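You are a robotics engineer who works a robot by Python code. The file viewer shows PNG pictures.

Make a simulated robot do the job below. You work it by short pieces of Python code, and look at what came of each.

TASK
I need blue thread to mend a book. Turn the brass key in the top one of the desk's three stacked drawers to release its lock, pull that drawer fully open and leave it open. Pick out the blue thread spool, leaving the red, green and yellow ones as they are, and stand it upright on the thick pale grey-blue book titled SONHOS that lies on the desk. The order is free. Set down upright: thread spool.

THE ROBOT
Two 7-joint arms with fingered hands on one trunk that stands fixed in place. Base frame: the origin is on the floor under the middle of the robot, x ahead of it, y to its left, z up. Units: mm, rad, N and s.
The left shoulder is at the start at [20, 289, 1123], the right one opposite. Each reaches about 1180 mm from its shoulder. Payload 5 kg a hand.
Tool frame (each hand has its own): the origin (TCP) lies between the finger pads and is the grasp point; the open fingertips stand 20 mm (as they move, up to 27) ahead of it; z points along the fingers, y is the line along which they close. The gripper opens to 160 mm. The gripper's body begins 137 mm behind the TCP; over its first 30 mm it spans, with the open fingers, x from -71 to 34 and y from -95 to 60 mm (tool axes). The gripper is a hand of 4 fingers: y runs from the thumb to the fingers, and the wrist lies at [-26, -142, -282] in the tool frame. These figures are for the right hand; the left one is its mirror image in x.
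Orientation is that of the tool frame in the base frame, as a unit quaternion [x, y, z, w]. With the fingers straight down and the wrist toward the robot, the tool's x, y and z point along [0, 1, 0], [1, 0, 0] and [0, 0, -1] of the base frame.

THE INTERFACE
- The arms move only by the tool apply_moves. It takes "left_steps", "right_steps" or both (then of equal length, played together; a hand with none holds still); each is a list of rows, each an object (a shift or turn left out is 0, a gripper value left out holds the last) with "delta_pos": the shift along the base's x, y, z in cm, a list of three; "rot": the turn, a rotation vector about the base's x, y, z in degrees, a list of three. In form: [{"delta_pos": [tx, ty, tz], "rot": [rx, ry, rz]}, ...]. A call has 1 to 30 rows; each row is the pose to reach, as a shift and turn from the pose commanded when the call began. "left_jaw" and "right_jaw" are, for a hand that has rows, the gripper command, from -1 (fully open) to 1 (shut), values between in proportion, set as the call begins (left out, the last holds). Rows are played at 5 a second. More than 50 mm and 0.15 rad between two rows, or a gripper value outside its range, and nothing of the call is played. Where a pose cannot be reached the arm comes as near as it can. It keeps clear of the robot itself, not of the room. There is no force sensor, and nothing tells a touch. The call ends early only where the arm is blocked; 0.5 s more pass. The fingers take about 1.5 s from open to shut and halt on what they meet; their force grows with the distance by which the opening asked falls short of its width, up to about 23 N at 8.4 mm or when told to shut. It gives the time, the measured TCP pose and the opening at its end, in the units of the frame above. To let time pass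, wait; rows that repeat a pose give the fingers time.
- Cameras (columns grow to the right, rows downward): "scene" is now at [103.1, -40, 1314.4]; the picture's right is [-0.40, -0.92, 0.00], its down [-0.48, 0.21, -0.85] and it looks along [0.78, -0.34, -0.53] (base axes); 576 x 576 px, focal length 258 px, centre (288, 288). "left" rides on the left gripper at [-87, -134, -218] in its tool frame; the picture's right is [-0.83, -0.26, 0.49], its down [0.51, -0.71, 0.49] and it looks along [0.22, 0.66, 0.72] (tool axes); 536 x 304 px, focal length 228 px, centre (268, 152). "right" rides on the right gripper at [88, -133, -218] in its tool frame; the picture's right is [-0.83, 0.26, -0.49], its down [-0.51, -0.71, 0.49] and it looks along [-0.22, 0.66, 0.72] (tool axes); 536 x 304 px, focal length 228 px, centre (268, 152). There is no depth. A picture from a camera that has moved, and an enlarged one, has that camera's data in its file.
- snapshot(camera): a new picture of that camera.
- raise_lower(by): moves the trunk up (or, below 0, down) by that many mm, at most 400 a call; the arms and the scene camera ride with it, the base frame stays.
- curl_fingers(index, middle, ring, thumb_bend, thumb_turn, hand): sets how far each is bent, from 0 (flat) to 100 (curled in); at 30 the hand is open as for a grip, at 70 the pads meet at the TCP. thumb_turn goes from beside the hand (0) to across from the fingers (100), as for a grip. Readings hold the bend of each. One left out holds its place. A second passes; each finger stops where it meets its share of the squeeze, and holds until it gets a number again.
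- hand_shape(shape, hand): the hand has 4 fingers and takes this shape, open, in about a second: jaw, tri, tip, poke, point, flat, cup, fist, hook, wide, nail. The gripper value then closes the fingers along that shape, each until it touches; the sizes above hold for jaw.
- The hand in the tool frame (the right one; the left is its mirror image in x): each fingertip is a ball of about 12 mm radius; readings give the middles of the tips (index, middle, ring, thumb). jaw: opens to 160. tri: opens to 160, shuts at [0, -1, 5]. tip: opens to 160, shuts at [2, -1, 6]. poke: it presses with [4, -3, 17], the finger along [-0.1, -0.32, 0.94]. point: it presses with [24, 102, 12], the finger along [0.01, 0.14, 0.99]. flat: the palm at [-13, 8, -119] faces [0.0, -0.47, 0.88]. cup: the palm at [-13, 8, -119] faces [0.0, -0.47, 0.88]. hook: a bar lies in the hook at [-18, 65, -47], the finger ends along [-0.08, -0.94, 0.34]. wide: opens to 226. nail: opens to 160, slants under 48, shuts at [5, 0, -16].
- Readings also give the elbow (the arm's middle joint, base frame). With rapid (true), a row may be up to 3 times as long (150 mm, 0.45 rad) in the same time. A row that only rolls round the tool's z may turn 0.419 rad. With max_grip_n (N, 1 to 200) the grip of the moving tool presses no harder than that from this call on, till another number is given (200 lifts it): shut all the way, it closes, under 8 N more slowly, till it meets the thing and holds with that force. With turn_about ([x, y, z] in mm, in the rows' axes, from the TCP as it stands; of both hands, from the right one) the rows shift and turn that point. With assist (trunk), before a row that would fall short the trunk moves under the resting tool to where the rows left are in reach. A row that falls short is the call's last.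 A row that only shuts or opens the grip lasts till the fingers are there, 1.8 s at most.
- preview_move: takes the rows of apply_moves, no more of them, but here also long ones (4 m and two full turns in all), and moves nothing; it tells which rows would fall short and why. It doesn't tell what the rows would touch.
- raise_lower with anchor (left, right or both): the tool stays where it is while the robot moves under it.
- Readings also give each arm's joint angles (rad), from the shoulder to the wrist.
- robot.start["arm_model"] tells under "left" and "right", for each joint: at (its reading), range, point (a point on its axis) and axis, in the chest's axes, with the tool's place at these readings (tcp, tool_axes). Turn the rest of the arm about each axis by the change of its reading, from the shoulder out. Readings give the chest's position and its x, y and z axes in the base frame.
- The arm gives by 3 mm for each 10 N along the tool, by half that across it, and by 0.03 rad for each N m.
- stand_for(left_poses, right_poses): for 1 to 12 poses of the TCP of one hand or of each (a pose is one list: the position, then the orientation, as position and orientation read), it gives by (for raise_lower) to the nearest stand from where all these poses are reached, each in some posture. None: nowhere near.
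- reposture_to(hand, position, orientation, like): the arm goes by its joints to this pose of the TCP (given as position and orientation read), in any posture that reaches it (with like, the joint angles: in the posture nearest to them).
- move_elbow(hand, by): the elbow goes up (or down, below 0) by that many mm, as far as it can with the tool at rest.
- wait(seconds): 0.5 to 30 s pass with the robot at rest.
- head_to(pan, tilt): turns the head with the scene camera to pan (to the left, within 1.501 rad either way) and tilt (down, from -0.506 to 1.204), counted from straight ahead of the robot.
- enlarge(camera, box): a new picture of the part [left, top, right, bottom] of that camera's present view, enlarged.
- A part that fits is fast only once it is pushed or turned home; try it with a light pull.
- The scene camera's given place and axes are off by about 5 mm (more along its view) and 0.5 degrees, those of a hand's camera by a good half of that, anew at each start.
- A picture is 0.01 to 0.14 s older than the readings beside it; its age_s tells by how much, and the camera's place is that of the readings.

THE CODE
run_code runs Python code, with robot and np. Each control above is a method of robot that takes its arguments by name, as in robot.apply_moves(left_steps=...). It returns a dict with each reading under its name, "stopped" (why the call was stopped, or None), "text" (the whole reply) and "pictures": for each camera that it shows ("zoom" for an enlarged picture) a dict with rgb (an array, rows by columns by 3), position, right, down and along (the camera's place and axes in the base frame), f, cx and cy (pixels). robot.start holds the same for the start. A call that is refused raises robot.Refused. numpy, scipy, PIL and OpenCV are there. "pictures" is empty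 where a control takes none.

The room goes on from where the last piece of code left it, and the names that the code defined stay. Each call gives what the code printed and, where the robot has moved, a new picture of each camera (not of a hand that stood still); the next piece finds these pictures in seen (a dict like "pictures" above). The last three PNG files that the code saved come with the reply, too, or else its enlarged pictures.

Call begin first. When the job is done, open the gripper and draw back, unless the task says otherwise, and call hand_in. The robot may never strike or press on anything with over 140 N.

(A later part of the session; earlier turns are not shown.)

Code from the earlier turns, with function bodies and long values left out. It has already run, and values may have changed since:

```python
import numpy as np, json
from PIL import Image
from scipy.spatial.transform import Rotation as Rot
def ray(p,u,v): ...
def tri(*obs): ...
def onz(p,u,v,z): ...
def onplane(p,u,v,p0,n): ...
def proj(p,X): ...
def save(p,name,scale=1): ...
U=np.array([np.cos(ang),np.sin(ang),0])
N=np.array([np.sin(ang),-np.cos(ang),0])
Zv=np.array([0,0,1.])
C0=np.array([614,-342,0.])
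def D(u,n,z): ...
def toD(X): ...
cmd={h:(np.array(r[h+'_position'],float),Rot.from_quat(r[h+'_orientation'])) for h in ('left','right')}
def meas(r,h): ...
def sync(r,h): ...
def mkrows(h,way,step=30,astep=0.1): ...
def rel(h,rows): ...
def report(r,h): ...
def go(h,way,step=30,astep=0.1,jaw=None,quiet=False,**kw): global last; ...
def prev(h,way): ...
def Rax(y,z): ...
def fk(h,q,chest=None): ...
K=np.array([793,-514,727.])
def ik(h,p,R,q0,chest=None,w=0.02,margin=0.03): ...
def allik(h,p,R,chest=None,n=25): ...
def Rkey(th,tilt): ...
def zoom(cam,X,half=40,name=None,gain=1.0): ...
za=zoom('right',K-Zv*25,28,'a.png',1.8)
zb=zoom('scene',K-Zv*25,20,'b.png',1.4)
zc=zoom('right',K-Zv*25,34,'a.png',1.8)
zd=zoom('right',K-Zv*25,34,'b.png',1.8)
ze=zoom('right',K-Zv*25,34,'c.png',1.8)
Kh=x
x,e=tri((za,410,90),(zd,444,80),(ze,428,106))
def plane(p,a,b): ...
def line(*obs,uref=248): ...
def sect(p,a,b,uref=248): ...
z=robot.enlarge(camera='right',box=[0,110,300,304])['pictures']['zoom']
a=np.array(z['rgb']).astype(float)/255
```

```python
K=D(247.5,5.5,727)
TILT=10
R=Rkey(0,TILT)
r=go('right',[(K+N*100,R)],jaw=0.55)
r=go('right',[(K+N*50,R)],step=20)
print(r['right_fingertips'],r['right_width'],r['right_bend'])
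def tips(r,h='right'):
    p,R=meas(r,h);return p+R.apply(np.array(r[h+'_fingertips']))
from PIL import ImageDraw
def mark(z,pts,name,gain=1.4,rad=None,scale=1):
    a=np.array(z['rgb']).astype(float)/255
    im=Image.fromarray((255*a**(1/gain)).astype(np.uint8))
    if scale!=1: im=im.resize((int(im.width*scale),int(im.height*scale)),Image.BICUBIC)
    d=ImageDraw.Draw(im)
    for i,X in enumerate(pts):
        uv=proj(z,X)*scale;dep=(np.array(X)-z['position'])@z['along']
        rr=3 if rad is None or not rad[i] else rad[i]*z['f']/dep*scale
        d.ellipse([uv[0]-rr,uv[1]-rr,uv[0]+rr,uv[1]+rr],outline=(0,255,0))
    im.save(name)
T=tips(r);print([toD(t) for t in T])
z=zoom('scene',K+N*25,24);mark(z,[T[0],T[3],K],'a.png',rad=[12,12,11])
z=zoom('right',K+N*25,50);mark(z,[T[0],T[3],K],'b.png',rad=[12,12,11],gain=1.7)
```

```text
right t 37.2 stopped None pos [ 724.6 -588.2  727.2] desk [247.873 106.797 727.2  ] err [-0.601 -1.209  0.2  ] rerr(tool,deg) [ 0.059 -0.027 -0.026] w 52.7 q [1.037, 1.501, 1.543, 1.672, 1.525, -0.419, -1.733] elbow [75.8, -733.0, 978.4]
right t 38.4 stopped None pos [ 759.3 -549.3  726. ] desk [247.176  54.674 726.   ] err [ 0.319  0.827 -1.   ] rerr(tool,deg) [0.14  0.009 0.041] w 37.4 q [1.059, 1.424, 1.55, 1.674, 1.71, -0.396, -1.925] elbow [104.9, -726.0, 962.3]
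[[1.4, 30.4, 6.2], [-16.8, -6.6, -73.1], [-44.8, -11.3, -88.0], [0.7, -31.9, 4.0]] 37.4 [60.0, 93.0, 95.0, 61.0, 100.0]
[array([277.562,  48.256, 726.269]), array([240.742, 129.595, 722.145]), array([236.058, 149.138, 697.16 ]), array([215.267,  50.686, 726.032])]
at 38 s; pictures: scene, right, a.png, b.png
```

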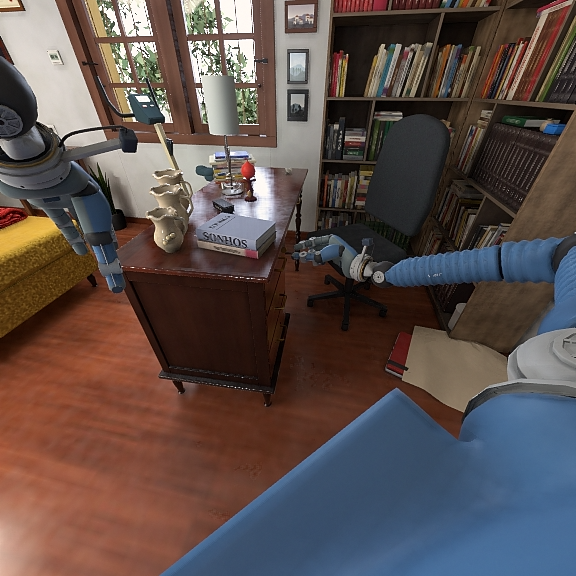

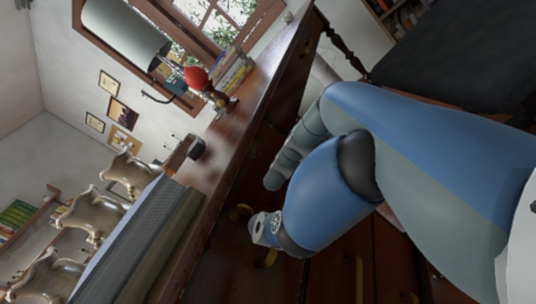

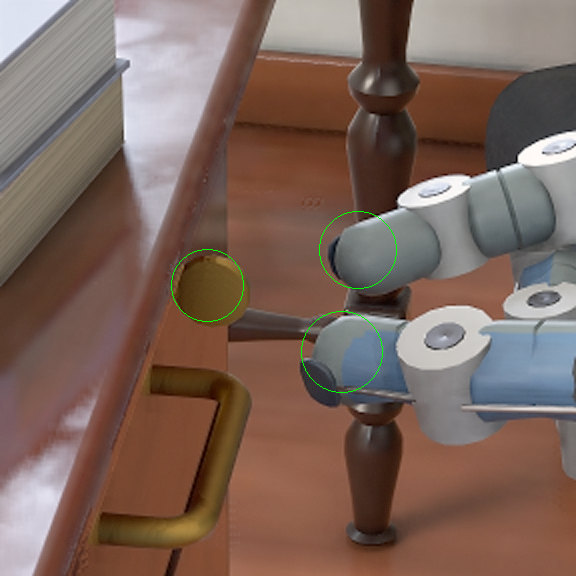

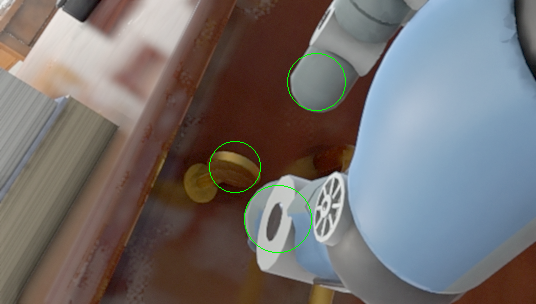

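```python
TIP=np.array([1.5,-0.8,5.5])
def keypose(th):
    R=Rkey(th,TILT);return (K+N*0.5-R.apply(TIP),R)
r=go('right',[keypose(0)],step=10)
T=tips(r);print([toD(t) for t in T])
z=zoom('scene',K+N*25,24);mark(z,[T[0],T[3],K],'a.png',rad=[12,12,11])
r=go('right',[keypose(0)]*3,jaw=1,max_grip_n=7)
r=robot.wait(seconds=1);last=r
print(r['right_fingertips'],r['right_width'],r['right_bend'])
T=tips(r);print([toD(t) for t in T])
z=zoom('scene',K+N*25,24);mark(z,[T[0],T[3],K],'b.png',rad=[12,12,11])
z=zoom('right',K,36);mark(z,[T[0],T[3],K],'c.png',rad=[12,12,11],gain=1.7)
```

```text
right t 39.9 stopped None pos [ 788.8 -517.5  725.3] desk [247.442  11.299 725.3  ] err [-0.377  0.858 -1.178] rerr(tool,deg) [0.14  0.009 0.041] w 37.4 q [1.033, 1.354, 1.613, 1.66, 1.869, -0.372, -2.096] elbow [132.4, -718.1, 948.1]
[array([277.828,   4.881, 725.569]), array([241.008,  86.22 , 721.445]), array([236.324, 105.763, 696.46 ]), array([215.533,   7.311, 725.332])]
right t 43.0 stopped None pos [ 788.2 -517.2  726.6] desk [246.797  11.483 726.6  ] err [-0.977  1.158  0.122] rerr(tool,deg) [0.14  0.009 0.041] w 2.2 q [1.033, 1.354, 1.613, 1.66, 1.873, -0.372, -2.101] elbow [133.7, -717.2, 946.2]
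[[3.9, 10.9, 6.5], [-14.7, -4.1, -92.0], [-44.8, -7.3, -102.9], [0.5, -15.6, 4.1]] 2.2 [69.0, 100.0, 100.0, 69.0, 100.0]
[array([257.684,   4.38 , 729.301]), array([242.911, 104.647, 728.089]), array([239.715, 120.612, 700.341]), array([231.188,   7.394, 726.399])]
at 44 s; pictures: scene, right, a.png, b.png, c.png
```

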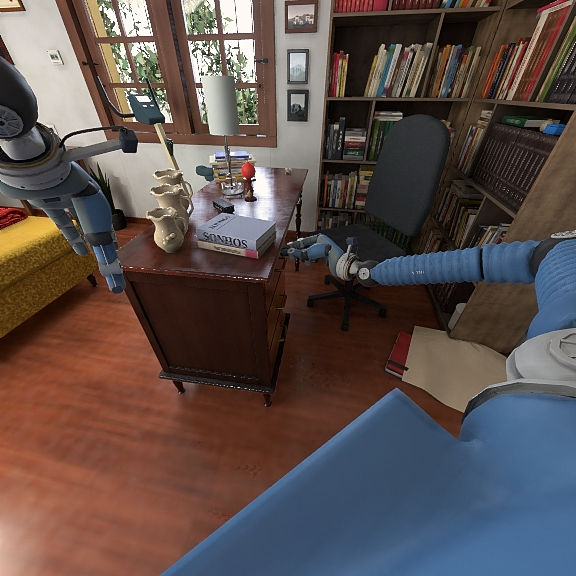

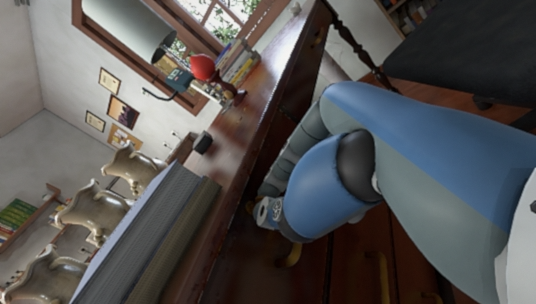

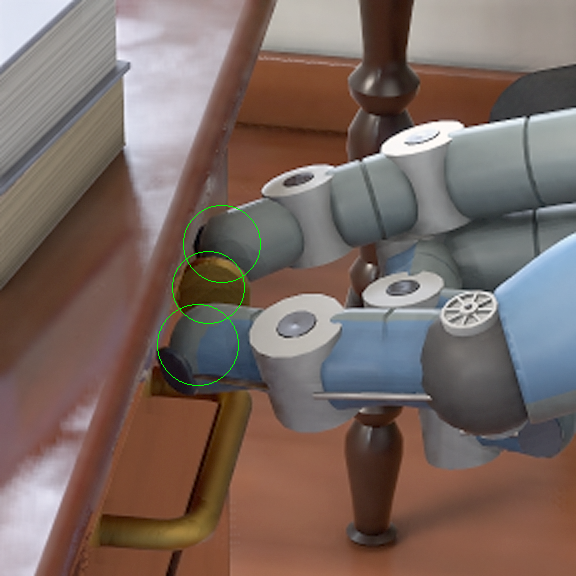

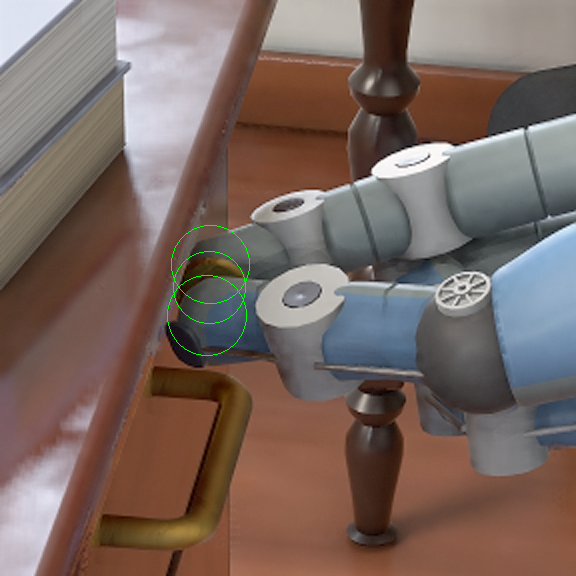

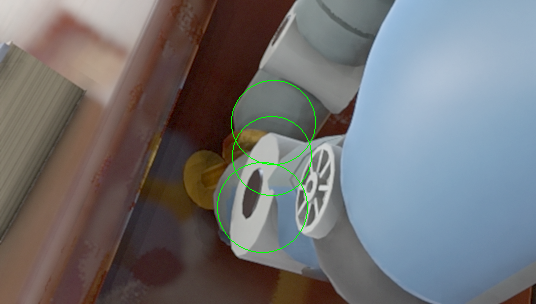

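```python
K=D(245,5.5,727.3);TIP=cmd['right'][1].inv().apply(K+N*0.5-cmd['right'][0]);print(TIP)
def turn(th0,th1,ds=4,**kw):
    n=int(np.ceil(abs(th1-th0)/ds))
    r=go('right',[keypose(t) for t in np.linspace(th0,th1,n+1)[1:]],**kw)
    T=tips(r);d=toD(T[0])-toD(T[3])
    print(' th',th1,r['right_fingertips'][0],r['right_fingertips'][3],'tipline angle',np.degrees(np.arctan2(-d[2],d[0])).round(1),'dist',np.linalg.norm(d).round(1),'mid',(toD(T[0])+toD(T[3]))/2)
    return r
r=turn(0,10);r=turn(10,20)
z=zoom('scene',K+N*10,16,'b.png',1.5)
z=zoom('right',K,30,'c.png',1.8)
```

```text
[ 1.795 -3.3    5.448]
right t 45.3 stopped None pos [ 788.4 -517.4  726.2] desk [247.08   11.496 726.2  ] err [-0.635  0.828  0.283] rerr(tool,deg) [0.352 0.104 0.092] w 2.0 q [1.084, 1.372, 1.606, 1.67, 1.99, -0.222, -2.063] elbow [127.8, -720.6, 956.9]
 th 10 [3.8, 10.5, 6.3] [0.5, -15.6, 4.1] tipline angle 3.9 dist 26.4 mid [244.754   6.018 727.86 ]
right t 46.3 stopped None pos [ 788.4 -517.1  725.3] desk [246.877  11.274 725.3  ] err [-0.423  0.934 -0.099] rerr(tool,deg) [ 0.269  0.219 -0.141] w 2.0 q [1.182, 1.381, 1.539, 1.667, 2.178, -0.093, -2.091] elbow [130.6, -721.6, 964.2]
 th 20 [3.8, 10.5, 6.3] [0.0, -16.3, 3.7] tipline angle 12.9 dist 27.2 mid [244.474   6.039 727.258]
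at 46 s; pictures: scene, right, b.png, c.png
```

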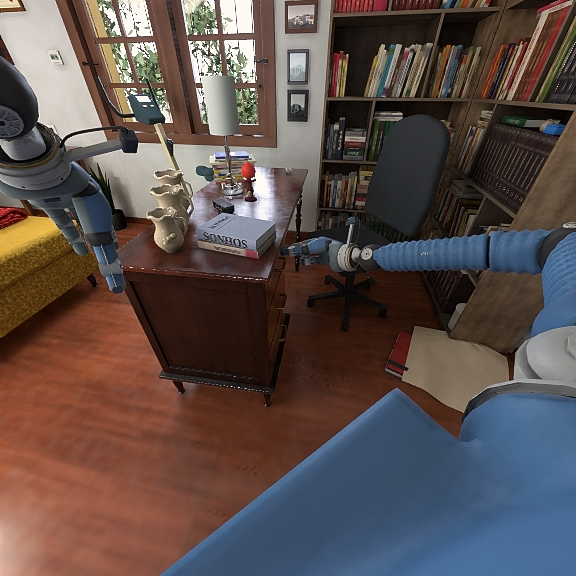

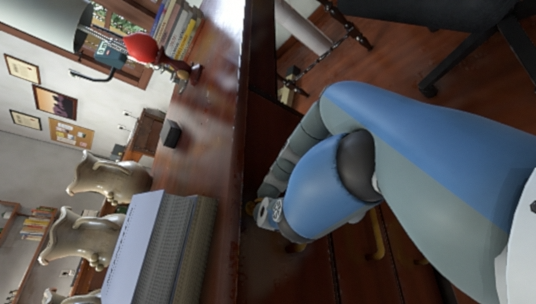

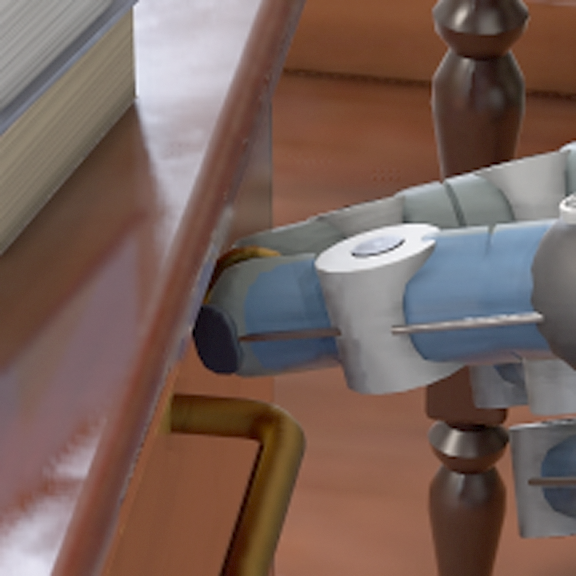

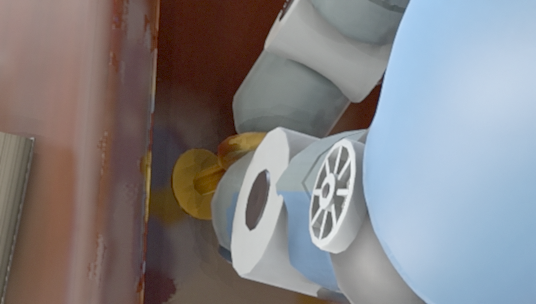

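```python
zp20=z
r=turn(20,0)
z0=zoom('right',K,30,'a.png',1.8)
r=turn(0,-10);r=turn(-10,-20)
z=zoom('scene',K+N*10,16,'b.png',1.5)
zm20=zoom('right',K,30,'c.png',1.8)
```

```text
right t 47.9 stopped None pos [ 788.4 -518.1  725.8] desk [247.553  12.012 725.8  ] err [-0.777  0.258 -0.678] rerr(tool,deg) [ 0.091 -0.044  0.335] w 0.4 q [0.97, 1.351, 1.684, 1.656, 1.873, -0.358, -2.114] elbow [131.2, -715.4, 942.2]
 th 0 [4.1, 9.9, 6.9] [0.9, -15.1, 5.4] tipline angle -6.2 dist 25.2 mid [244.957   5.521 727.205]
right t 48.9 stopped None pos [ 788.2 -517.9  726.2] desk [247.27   11.999 726.2  ] err [-1.045  0.521 -0.863] rerr(tool,deg) [ 0.163 -0.195  0.334] w 0.4 q [0.944, 1.328, 1.669, 1.628, 1.759, -0.496, -2.15] elbow [135.7, -713.1, 935.1]
 th -10 [3.9, 11.3, 7.8] [0.9, -15.1, 5.4] tipline angle -15.1 dist 26.7 mid [245.185   5.082 727.057]
right t 50.0 stopped None pos [ 787.3 -519.1  727.1] desk [247.417  13.492 727.1  ] err [-1.938 -0.686 -0.556] rerr(tool,deg) [ 0.073 -0.027  0.627] w 0.1 q [0.923, 1.297, 1.655, 1.581, 1.653, -0.632, -2.192] elbow [146.8, -711.4, 924.9]
 th -20 [3.9, 11.3, 7.8] [2.2, -15.3, 5.4] tipline angle -22.1 dist 26.8 mid [244.92    6.461 728.188]
at 50 s; pictures: scene, right, a.png, b.png, c.png
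```

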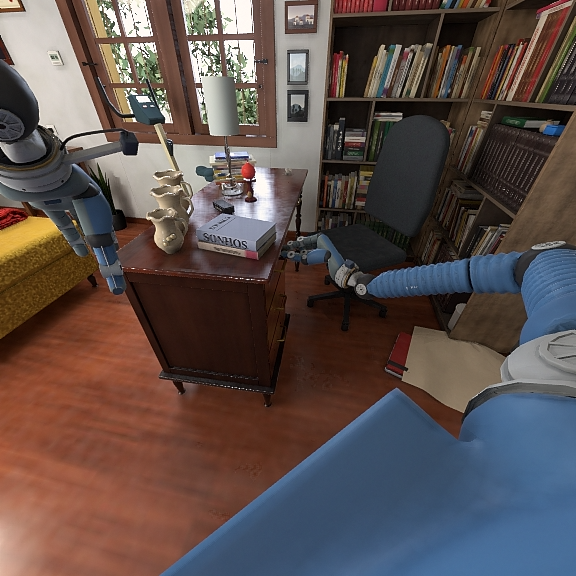

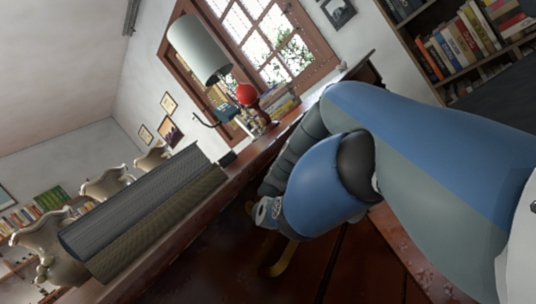

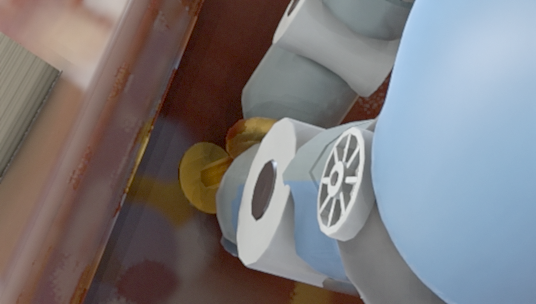

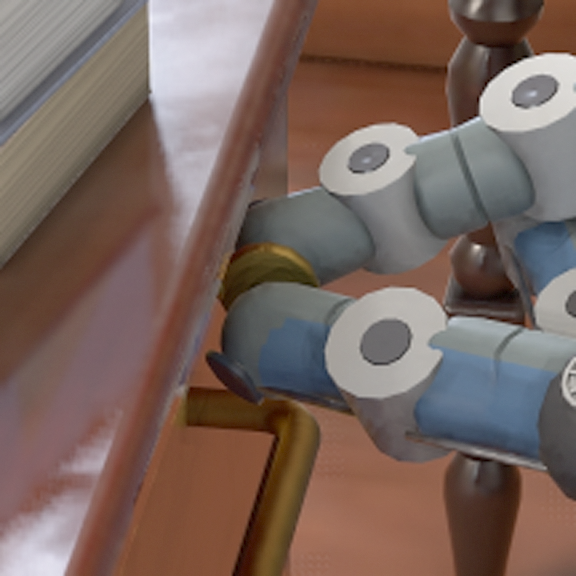

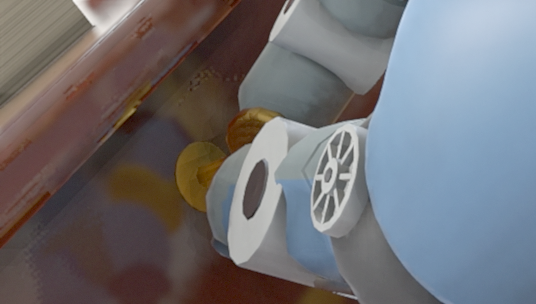

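```python
def disc(z,C,phi,name=None,rad=11,th=4.5,gain=1.8,crop=None,scale=4):
    a=np.array(z['rgb']).astype(float)/255
    im=Image.fromarray((255*a**(1/gain)).astype(np.uint8))
    uv=proj(z,C);w=crop or 60
    l,t=int(uv[0]-w),int(uv[1]-w)
    im=im.crop((l,t,l+2*w,t+2*w)).resize((2*w*scale,2*w*scale),Image.BICUBIC);d=ImageDraw.Draw(im)
    if phi is not None:
        Rk=Rot.from_rotvec(-N*np.radians(phi));nn=Rk.apply(U);up=Rk.apply(Zv)
        for s in (-1,1):
            pts=[tuple((proj(z,C+nn*s*th/2+rad*(np.cos(t_)*up+np.sin(t_)*N))-[l,t])*scale) for t_ in np.linspace(0,2*np.pi,50)]
            d.line(pts,fill=(0,255,0) if s<0 else (255,0,0))
        d.text((3,3),str(phi),fill=(255,255,0))
    return np.array(im)
rows=[]
for z_,ph in ((zp20,(None,0,10,20)),(z0,(None,-10,0,10)),(zm20,(None,-20,-10,0))):
    rows.append(np.hstack([disc(z_,Kh,p_,scale=3,crop=55) for p_ in ph]))
Image.fromarray(np.vstack(rows)).save('a.png')
Image.fromarray(np.hstack([disc(z_,Kh,0,scale=3,crop=55) for z_ in (za,zc,zd,ze)])).save('b.png')
```

```text
at 50 s; pictures: a.png, b.png
```

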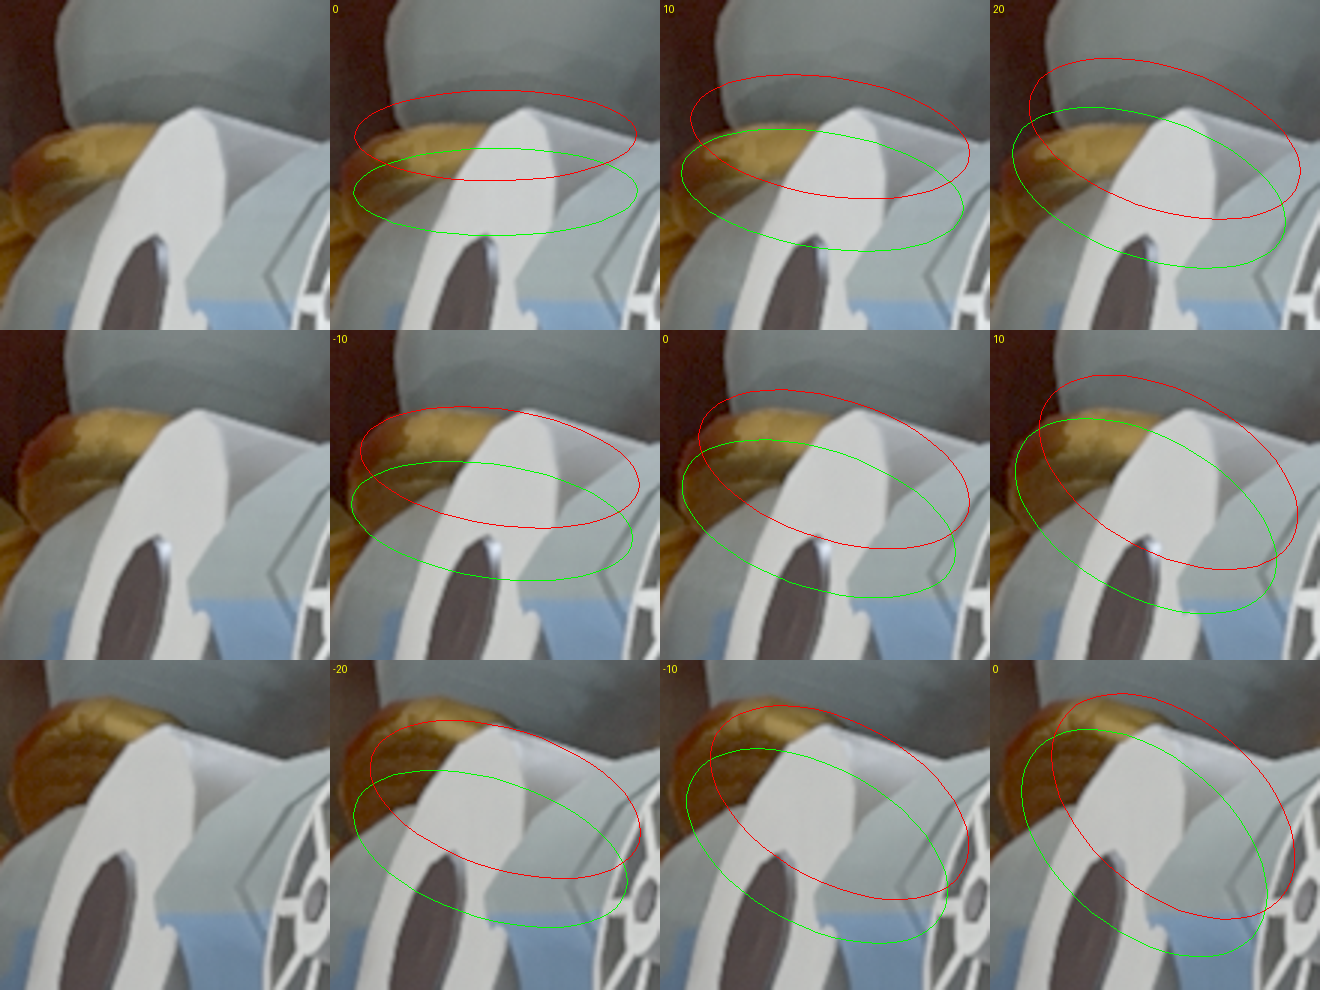

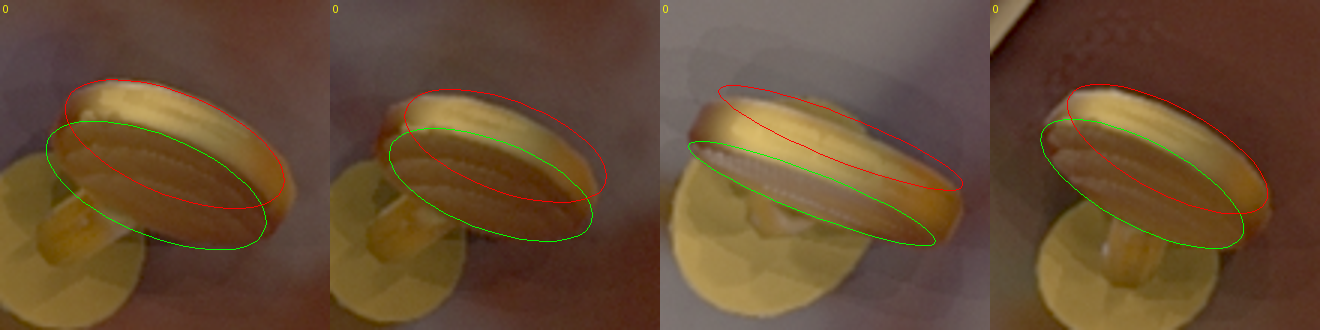

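```python
r=turn(-20,3)
r=go('right',[keypose(3)]*3,jaw=1,max_grip_n=18)
r=robot.wait(seconds=0.7);last=r;print(r['right_fingertips'],r['right_width'])
zs=[]
for a_,b_ in ((3,15),(15,24),(24,32)):
    r=turn(a_,b_,ds=3);zs.append(zoom('right',K,30))
rows=[np.hstack([disc(z_,Kh,p_,scale=3,crop=55) for p_ in (None,0,10,20)]) for z_ in zs]
Image.fromarray(np.vstack(rows)).save('a.png')
z=zoom('scene',K+N*10,16,'b.png',1.5)
```

```text
right t 51.6 stopped None pos [ 789.7 -517.1  724.7] desk [247.835  10.396 724.7  ] err [ 0.558  1.226 -1.606] rerr(tool,deg) [0.108 0.135 0.184] w 0.1 q [0.96, 1.354, 1.71, 1.66, 1.894, -0.312, -2.093] elbow [128.8, -718.8, 943.7]
 th 3 [4.1, 10.5, 6.6] [0.8, -15.0, 4.5] tipline angle -3.3 dist 25.8 mid [245.663   4.511 726.287]
right t 52.4 stopped None pos [ 789.8 -517.1  724.9] desk [247.909  10.329 724.9  ] err [ 0.658  1.226 -1.406] rerr(tool,deg) [ 0.176 -0.044  0.168] w 0.1 q [0.96, 1.356, 1.71, 1.66, 1.897, -0.312, -2.096] elbow [128.1, -718.8, 945.6]
[[4.2, 8.9, 7.2], [-14.7, -3.8, -92.1], [-44.8, -7.3, -102.9], [-0.5, -15.5, 4.8]] 0.1
right t 54.4 stopped None pos [ 789.9 -517.1  724.6] desk [247.983  10.261 724.6  ] err [ 0.963  1.038 -1.052] rerr(tool,deg) [0.269 0.133 0.159] w 0.1 q [1.052, 1.374, 1.662, 1.667, 2.093, -0.145, -2.098] elbow [129.2, -718.2, 959.2]
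 th 15 [5.8, 8.5, 5.9] [-0.5, -15.5, 4.8] tipline angle 1.1 dist 24.8 mid [245.027   4.551 727.159]
right t 55.6 stopped None pos [ 788.7 -517.4  725.7] desk [247.301  11.293 725.7  ] err [-0.02   0.54   0.493] rerr(tool,deg) [ 0.453  0.203 -0.04 ] w 0.1 q [1.215, 1.379, 1.517, 1.655, 2.225, -0.035, -2.075] elbow [130.2, -720.9, 971.1]
 th 24 [5.5, 8.8, 6.5] [-0.5, -15.5, 4.8] tipline angle 11.0 dist 25.1 mid [244.81    5.327 728.456]
right t 57.0 stopped None pos [ 788.2 -517.   725.6] desk [246.662  11.336 725.6  ] err [-0.286  0.725  0.746] rerr(tool,deg) [ 0.135 -0.041  0.018] w 0.1 q [1.518, 1.368, 1.203, 1.639, 2.443, 0.047, -2.126] elbow [138.7, -719.6, 994.8]
 th 32 [5.5, 8.8, 6.5] [-0.4, -14.2, 5.1] tipline angle 18.4 dist 23.8 mid [245.157   5.186 728.311]
at 57 s; pictures: scene, right, a.png, b.png
```

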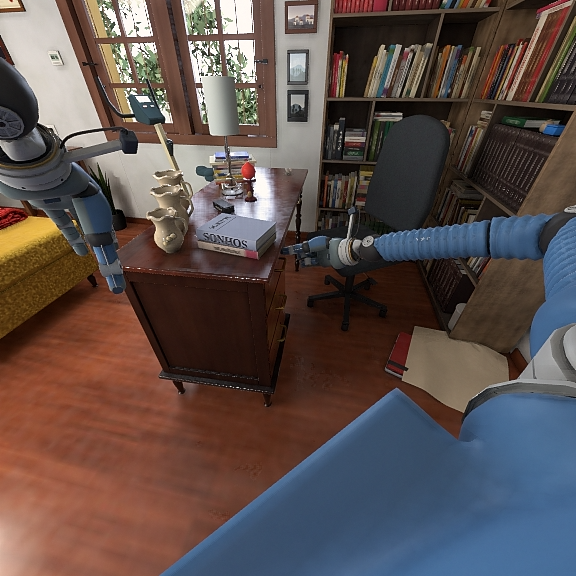

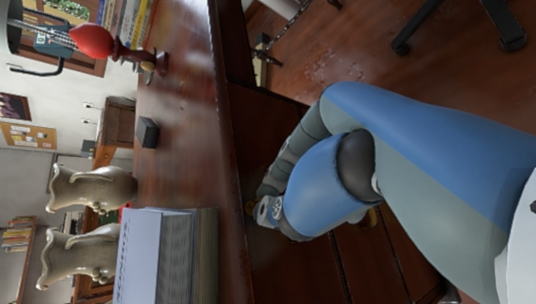

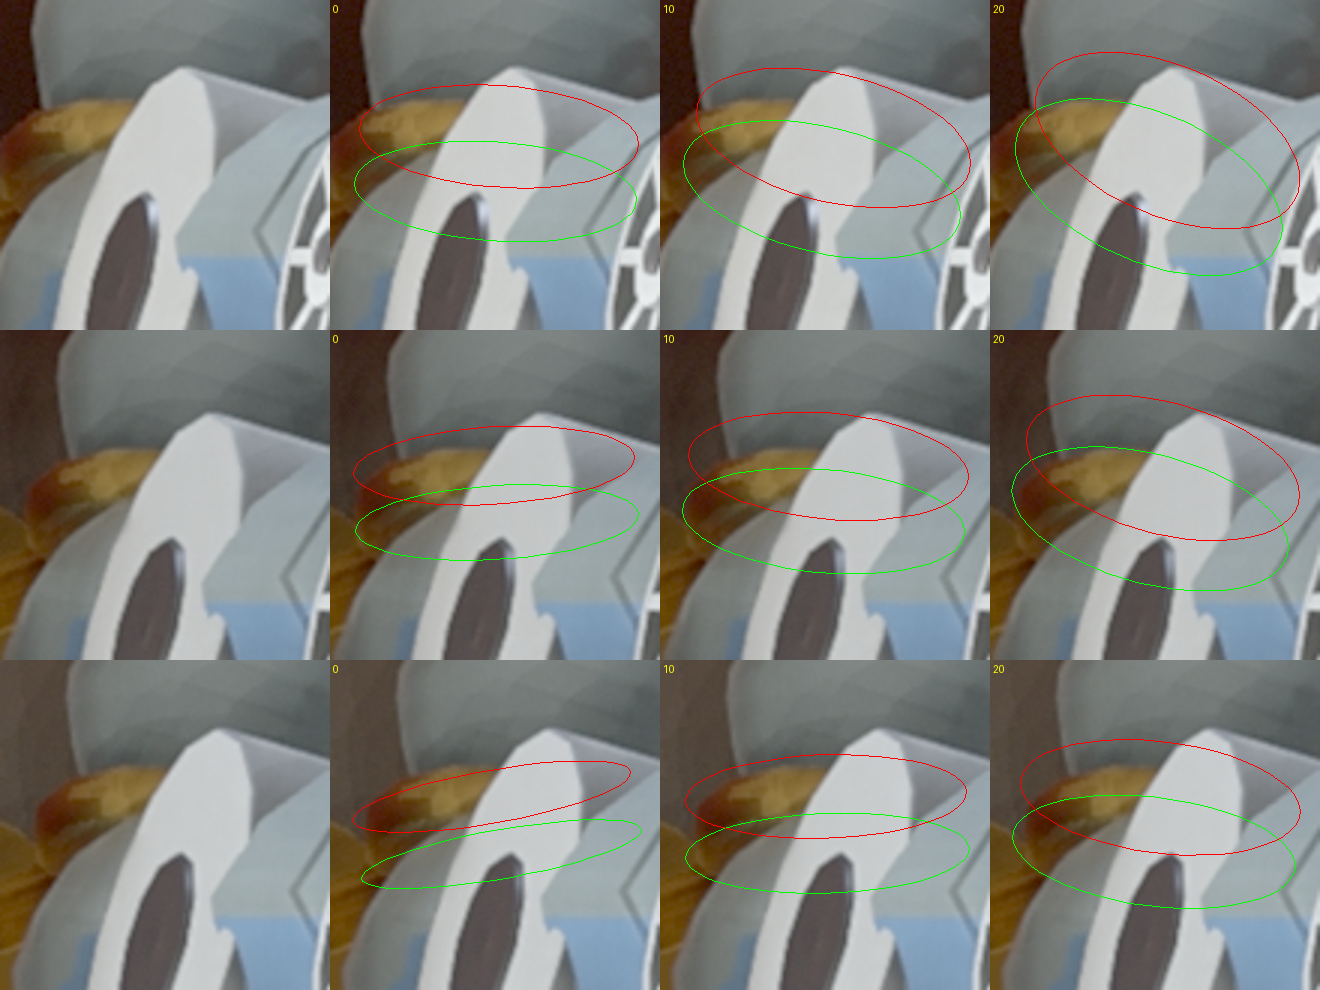

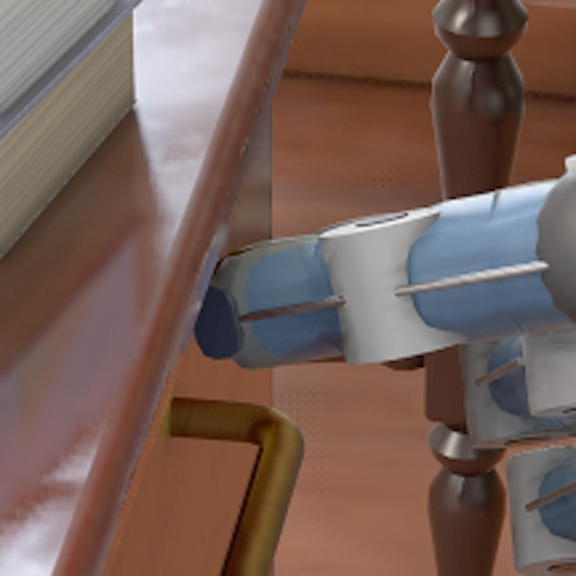

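```python
prev('right',[keypose(t) for t in range(36,121,6)])
zs=[]
for a_,b_ in ((32,46),(46,60)):
    r=turn(a_,b_,ds=3);zs.append(zoom('right',K,30))
rows=[np.hstack([disc(z_,Kh,p_,scale=3,crop=55) for p_ in (None,th-30,th-20,th-10)]) for z_,th in zip(zs,(46,60))]
Image.fromarray(np.vstack(rows)).save('a.png')
z=zoom('scene',K+N*10,16,'b.png',1.5)
```

```text
every row is in reach
right fingertips at the last pose, as now bent (base frame): [[789.0, -509.0, 715.0], [724.0, -585.0, 728.0], [697.0, -582.0, 744.0], [793.0, -515.0, 737.0]]
right t 58.6 stopped None pos [ 787.1 -516.3  725.9] desk [245.378  11.563 725.9  ] err [-0.898  0.978  1.545] rerr(tool,deg) [ 0.422  0.172 -0.017] w 0.1 q [1.644, 1.344, 1.101, 1.574, 2.463, 0.25, -1.918] elbow [150.4, -716.4, 1006.9]
 th 46 [5.5, 8.8, 6.5] [0.8, -14.1, 4.9] tipline angle 35.3 dist 23.4 mid [245.042   5.428 729.319]
right t 60.4 stopped None pos [ 786.7 -516.2  726.1] desk [245.016  11.759 726.1  ] err [-0.736  0.562  2.069] rerr(tool,deg) [ 0.064  0.089 -0.036] w 0.1 q [1.684, 1.307, 1.087, 1.485, 2.524, 0.463, -1.766] elbow [168.2, -713.1, 1011.9]
 th 60 [3.1, 9.2, 6.0] [-0.2, -13.4, 4.2] tipline angle 52.6 dist 22.9 mid [244.438   6.488 728.199]
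at 60 s; pictures: scene, right, a.png, b.png
```

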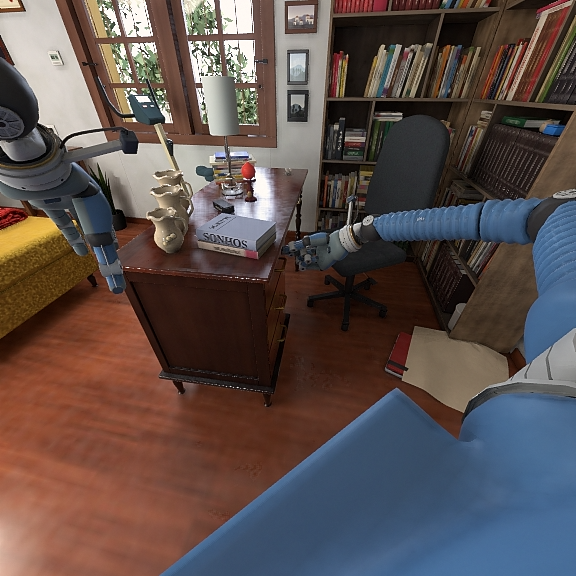

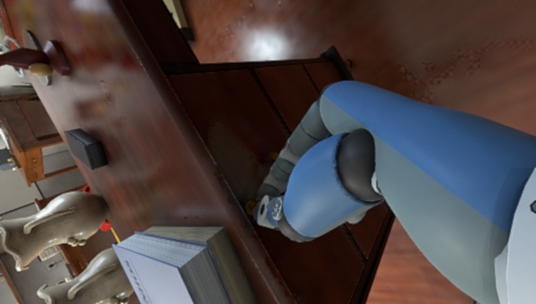

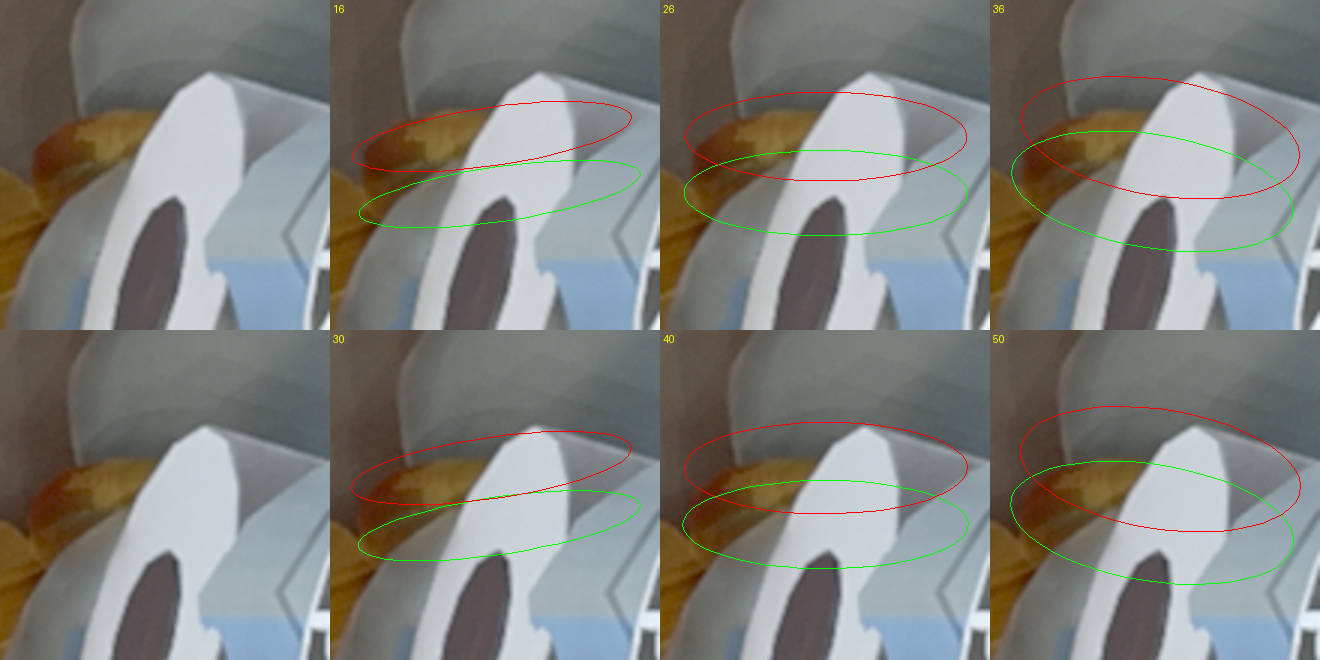

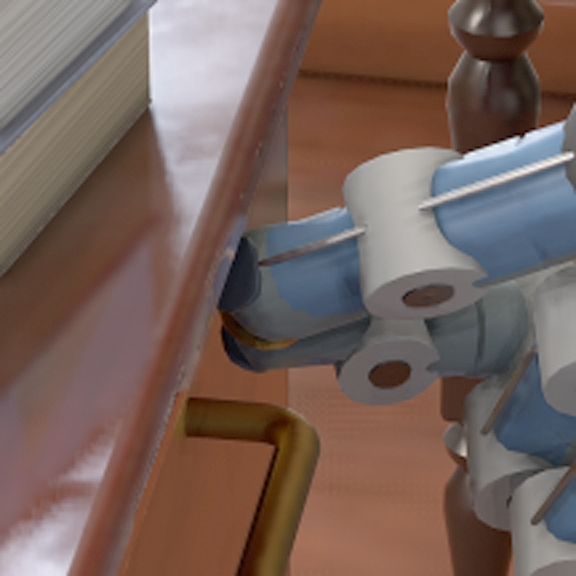

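```python
zs=[];ths=(76,90,102,110)
a_=60
for b_ in ths:
    r=turn(a_,b_,ds=3);zs.append(zoom('right',K,30));a_=b_
rows=[np.hstack([disc(z_,Kh,p_,scale=2,crop=60) for p_ in (None,th-30,th-20,th-10)]) for z_,th in zip(zs,ths)]
Image.fromarray(np.vstack(rows)).save('a.png')
z=zoom('scene',K+N*10,16,'b.png',1.5)
```

```text
right t 62.1 stopped None pos [ 786.3 -515.7  726.5] desk [244.383  11.661 726.5  ] err [-0.445  0.429  2.601] rerr(tool,deg) [ 0.227  0.4   -0.287] w 0.1 q [1.674, 1.253, 1.1, 1.353, 2.651, 0.7, -1.656] elbow [190.4, -706.5, 1015.8]
 th 76 [3.1, 9.2, 6.0] [-0.2, -13.4, 4.2] tipline angle 68.3 dist 22.9 mid [244.421   6.401 728.702]
right t 63.7 stopped None pos [ 785.6 -514.3  726.2] desk [242.921  11.102 726.2  ] err [-0.538  1.273  2.2  ] rerr(tool,deg) [0.078 0.192 0.023] w 0.3 q [1.513, 1.201, 1.307, 1.197, 2.66, 0.948, -1.501] elbow [209.6, -696.4, 995.7]
 th 90 [3.4, 10.0, 5.6] [0.5, -14.3, 3.8] tipline angle 84.0 dist 24.5 mid [244.043   6.141 728.356]
right t 65.1 stopped None pos [ 785.3 -514.1  726.4] desk [242.565  11.157 726.4  ] err [-0.345  1.022  2.157] rerr(tool,deg) [ 0.25   0.091 -0.066] w 0.3 q [1.431, 1.143, 1.419, 1.052, 2.695, 1.15, -1.384] elbow [235.5, -681.5, 975.7]
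 th 102 [3.8, 9.3, 6.1] [0.5, -14.3, 3.8] tipline angle 95.1 dist 23.9 mid [244.327   5.922 728.606]
right t 66.2 stopped None pos [ 785.3 -514.1  726.6] desk [242.565  11.157 726.6  ] err [-0.042  0.744  2.12 ] rerr(tool,deg) [ 0.189  0.215 -0.413] w 0.2 q [1.346, 1.1, 1.545, 0.953, 2.686, 1.274, -1.297] elbow [249.7, -670.6, 957.2]
 th 110 [3.8, 10.2, 6.2] [-1.0, -14.0, 4.1] tipline angle 99.4 dist 24.8 mid [243.686   5.852 728.243]
at 66 s; pictures: scene, right, a.png, b.png
```

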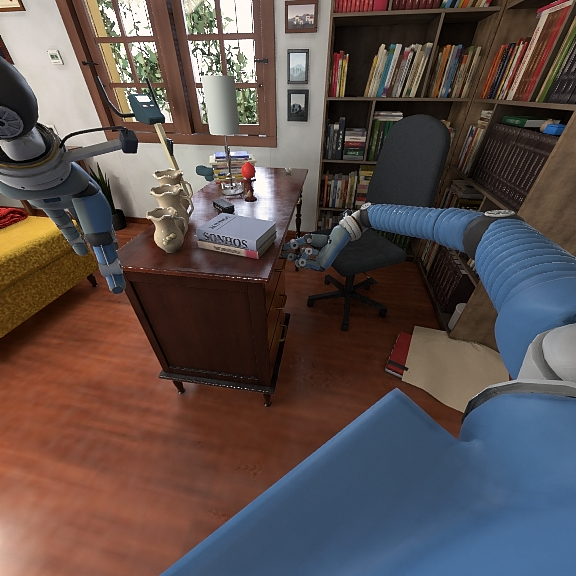

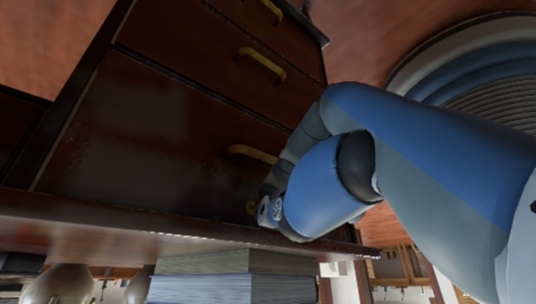

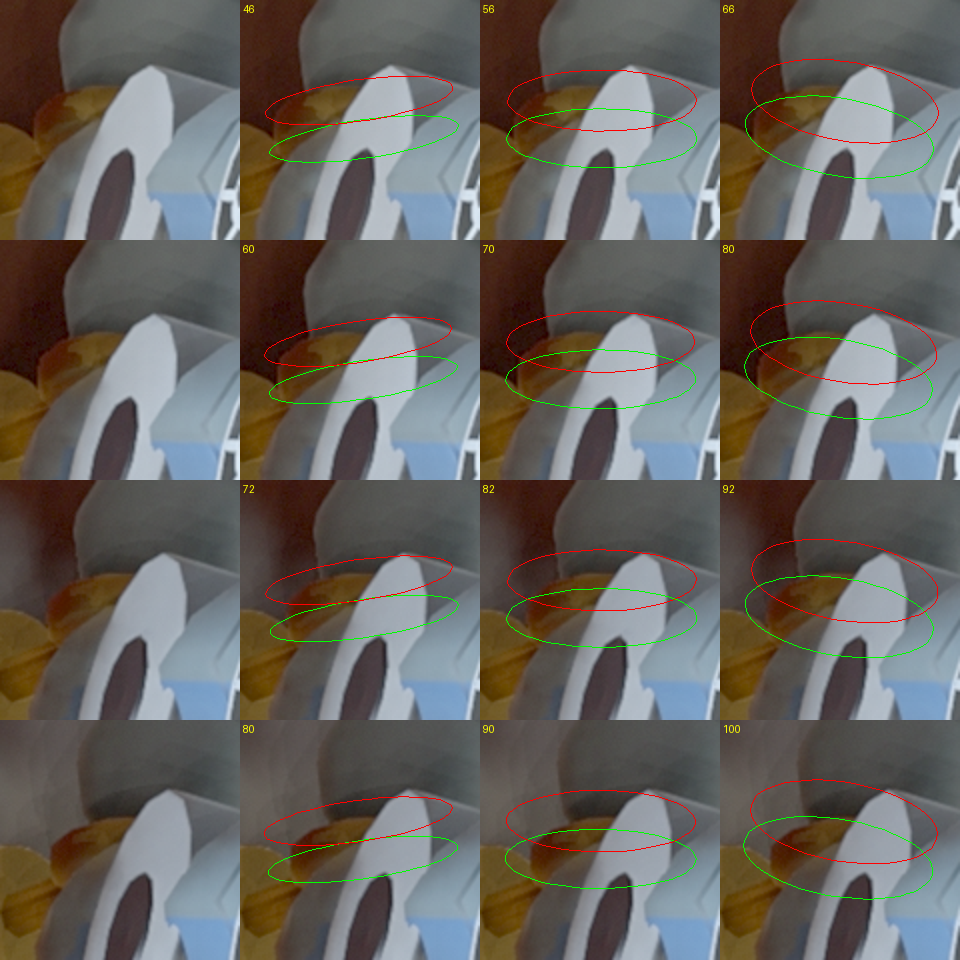

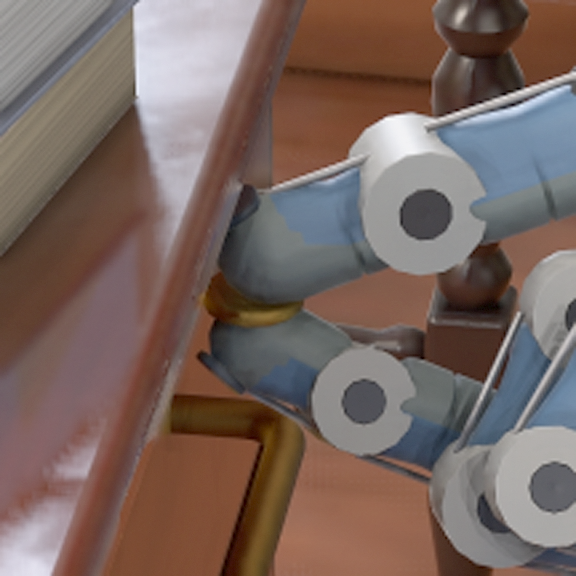

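```python
r=turn(110,117,ds=2.5);zs.append(zoom('right',K,30))
z=zoom('scene',K+N*10,16,'b.png',1.5)
Image.fromarray(np.hstack([disc(z_,Kh,None,scale=3,crop=60,gain=2.2) for z_ in zs[1:]])).save('a.png')
```

```text
right t 67.3 stopped None pos [ 785.4 -514.2  726.6] desk [242.706  11.163 726.6  ] err [0.301 0.422 1.867] rerr(tool,deg) [ 0.073  0.335 -0.271] w 0.3 q [1.276, 1.047, 1.662, 0.845, 2.667, 1.398, -1.211] elbow [264.4, -656.2, 941.8]
 th 117 [3.8, 10.2, 6.2] [-1.5, -14.2, 4.2] tipline angle 105.4 dist 25.0 mid [243.844   5.848 728.278]
at 67 s; pictures: scene, right, b.png, a.png
```

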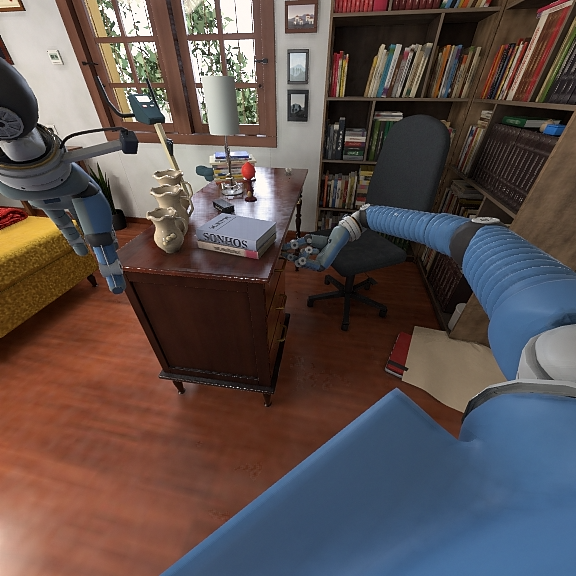

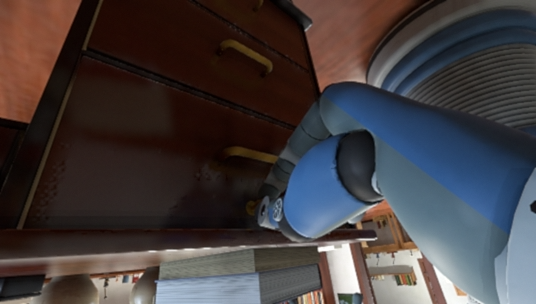

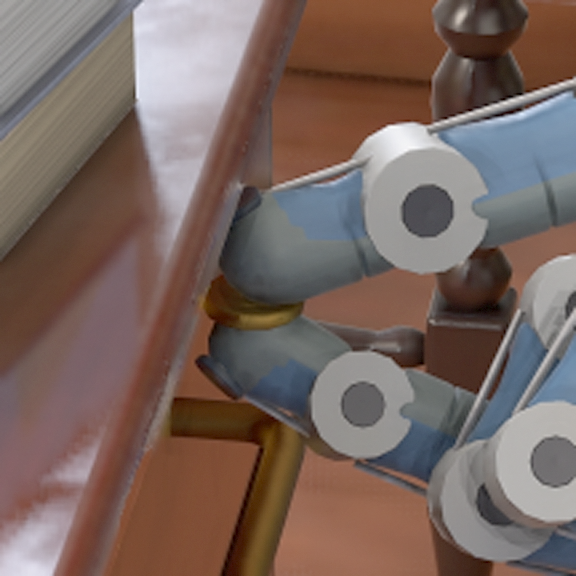

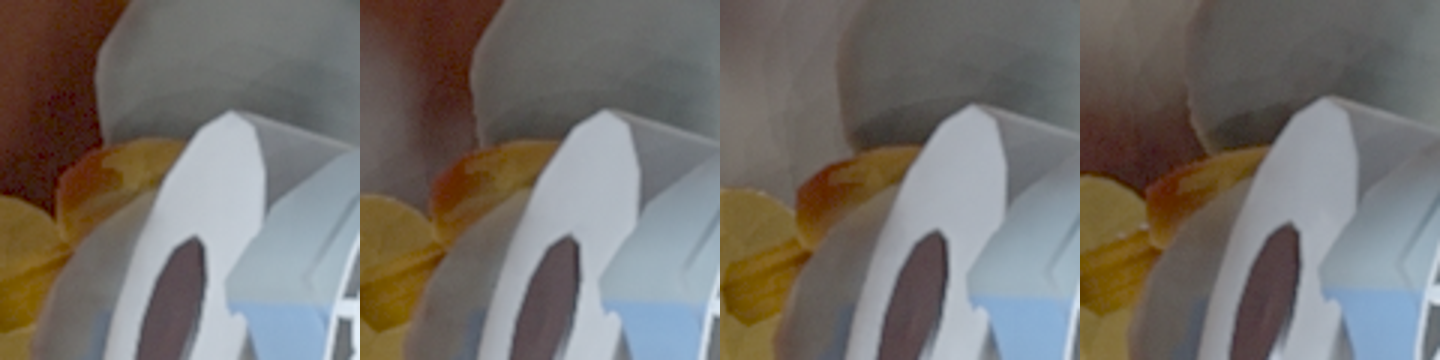

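```python
r=turn(117,104,ds=3)
p,R=cmd['right']
r=go('right',[(p-Zv*1,R)]*3,jaw=0.86)
print(r['right_fingertips'])
r=go('right',[(p+N*20-Zv*1,R)],step=7)
r=go('right',[(p+N*90,R)],step=20)
z=zoom('scene',K+N*10,16,'b.png',1.5)
z=zoom('right',K,30,'c.png',1.9)
```

```text
right t 68.8 stopped None pos [ 785.2 -513.9  726.5] desk [242.356  11.077 726.5  ] err [-0.367  1.15   2.203] rerr(tool,deg) [ 0.086  0.098 -0.027] w 0.5 q [1.271, 1.134, 1.691, 1.031, 2.559, 1.213, -1.292] elbow [232.7, -681.8, 947.3]
 th 104 [4.2, 9.5, 6.3] [1.2, -13.4, 4.4] tipline angle 97.4 dist 23.2 mid [244.518   5.345 727.98 ]
right t 70.0 stopped None pos [ 786.  -515.   722.8] desk [243.689  11.347 722.8  ] err [ 0.433  0.05  -0.497] rerr(tool,deg) [-0.046  0.219  0.187] w 11.4 q [1.269, 1.133, 1.689, 1.028, 2.559, 1.215, -1.295] elbow [231.1, -680.3, 948.9]
[[3.5, 14.4, 5.9], [-14.7, -3.8, -92.1], [-44.8, -7.3, -102.9], [0.8, -21.2, 3.6]]
right t 71.3 stopped None pos [ 772.3 -529.   722.9] desk [243.046  30.925 722.9  ] err [ 0.244  0.796 -0.397] rerr(tool,deg) [-0.159  0.133  0.237] w 11.5 q [1.26, 1.162, 1.691, 1.038, 2.567, 1.229, -1.311] elbow [219.4, -686.2, 948.7]
right t 72.9 stopped None pos [ 726.  -581.1  723.6] desk [244.109 100.617 723.6  ] err [ 1.236  0.305 -0.697] rerr(tool,deg) [-0.159  0.133  0.237] w 12.0 q [1.237, 1.255, 1.691, 1.045, 2.599, 1.292, -1.372] elbow [185.4, -700.7, 958.2]
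at 73 s; pictures: scene, right, b.png, c.png
```

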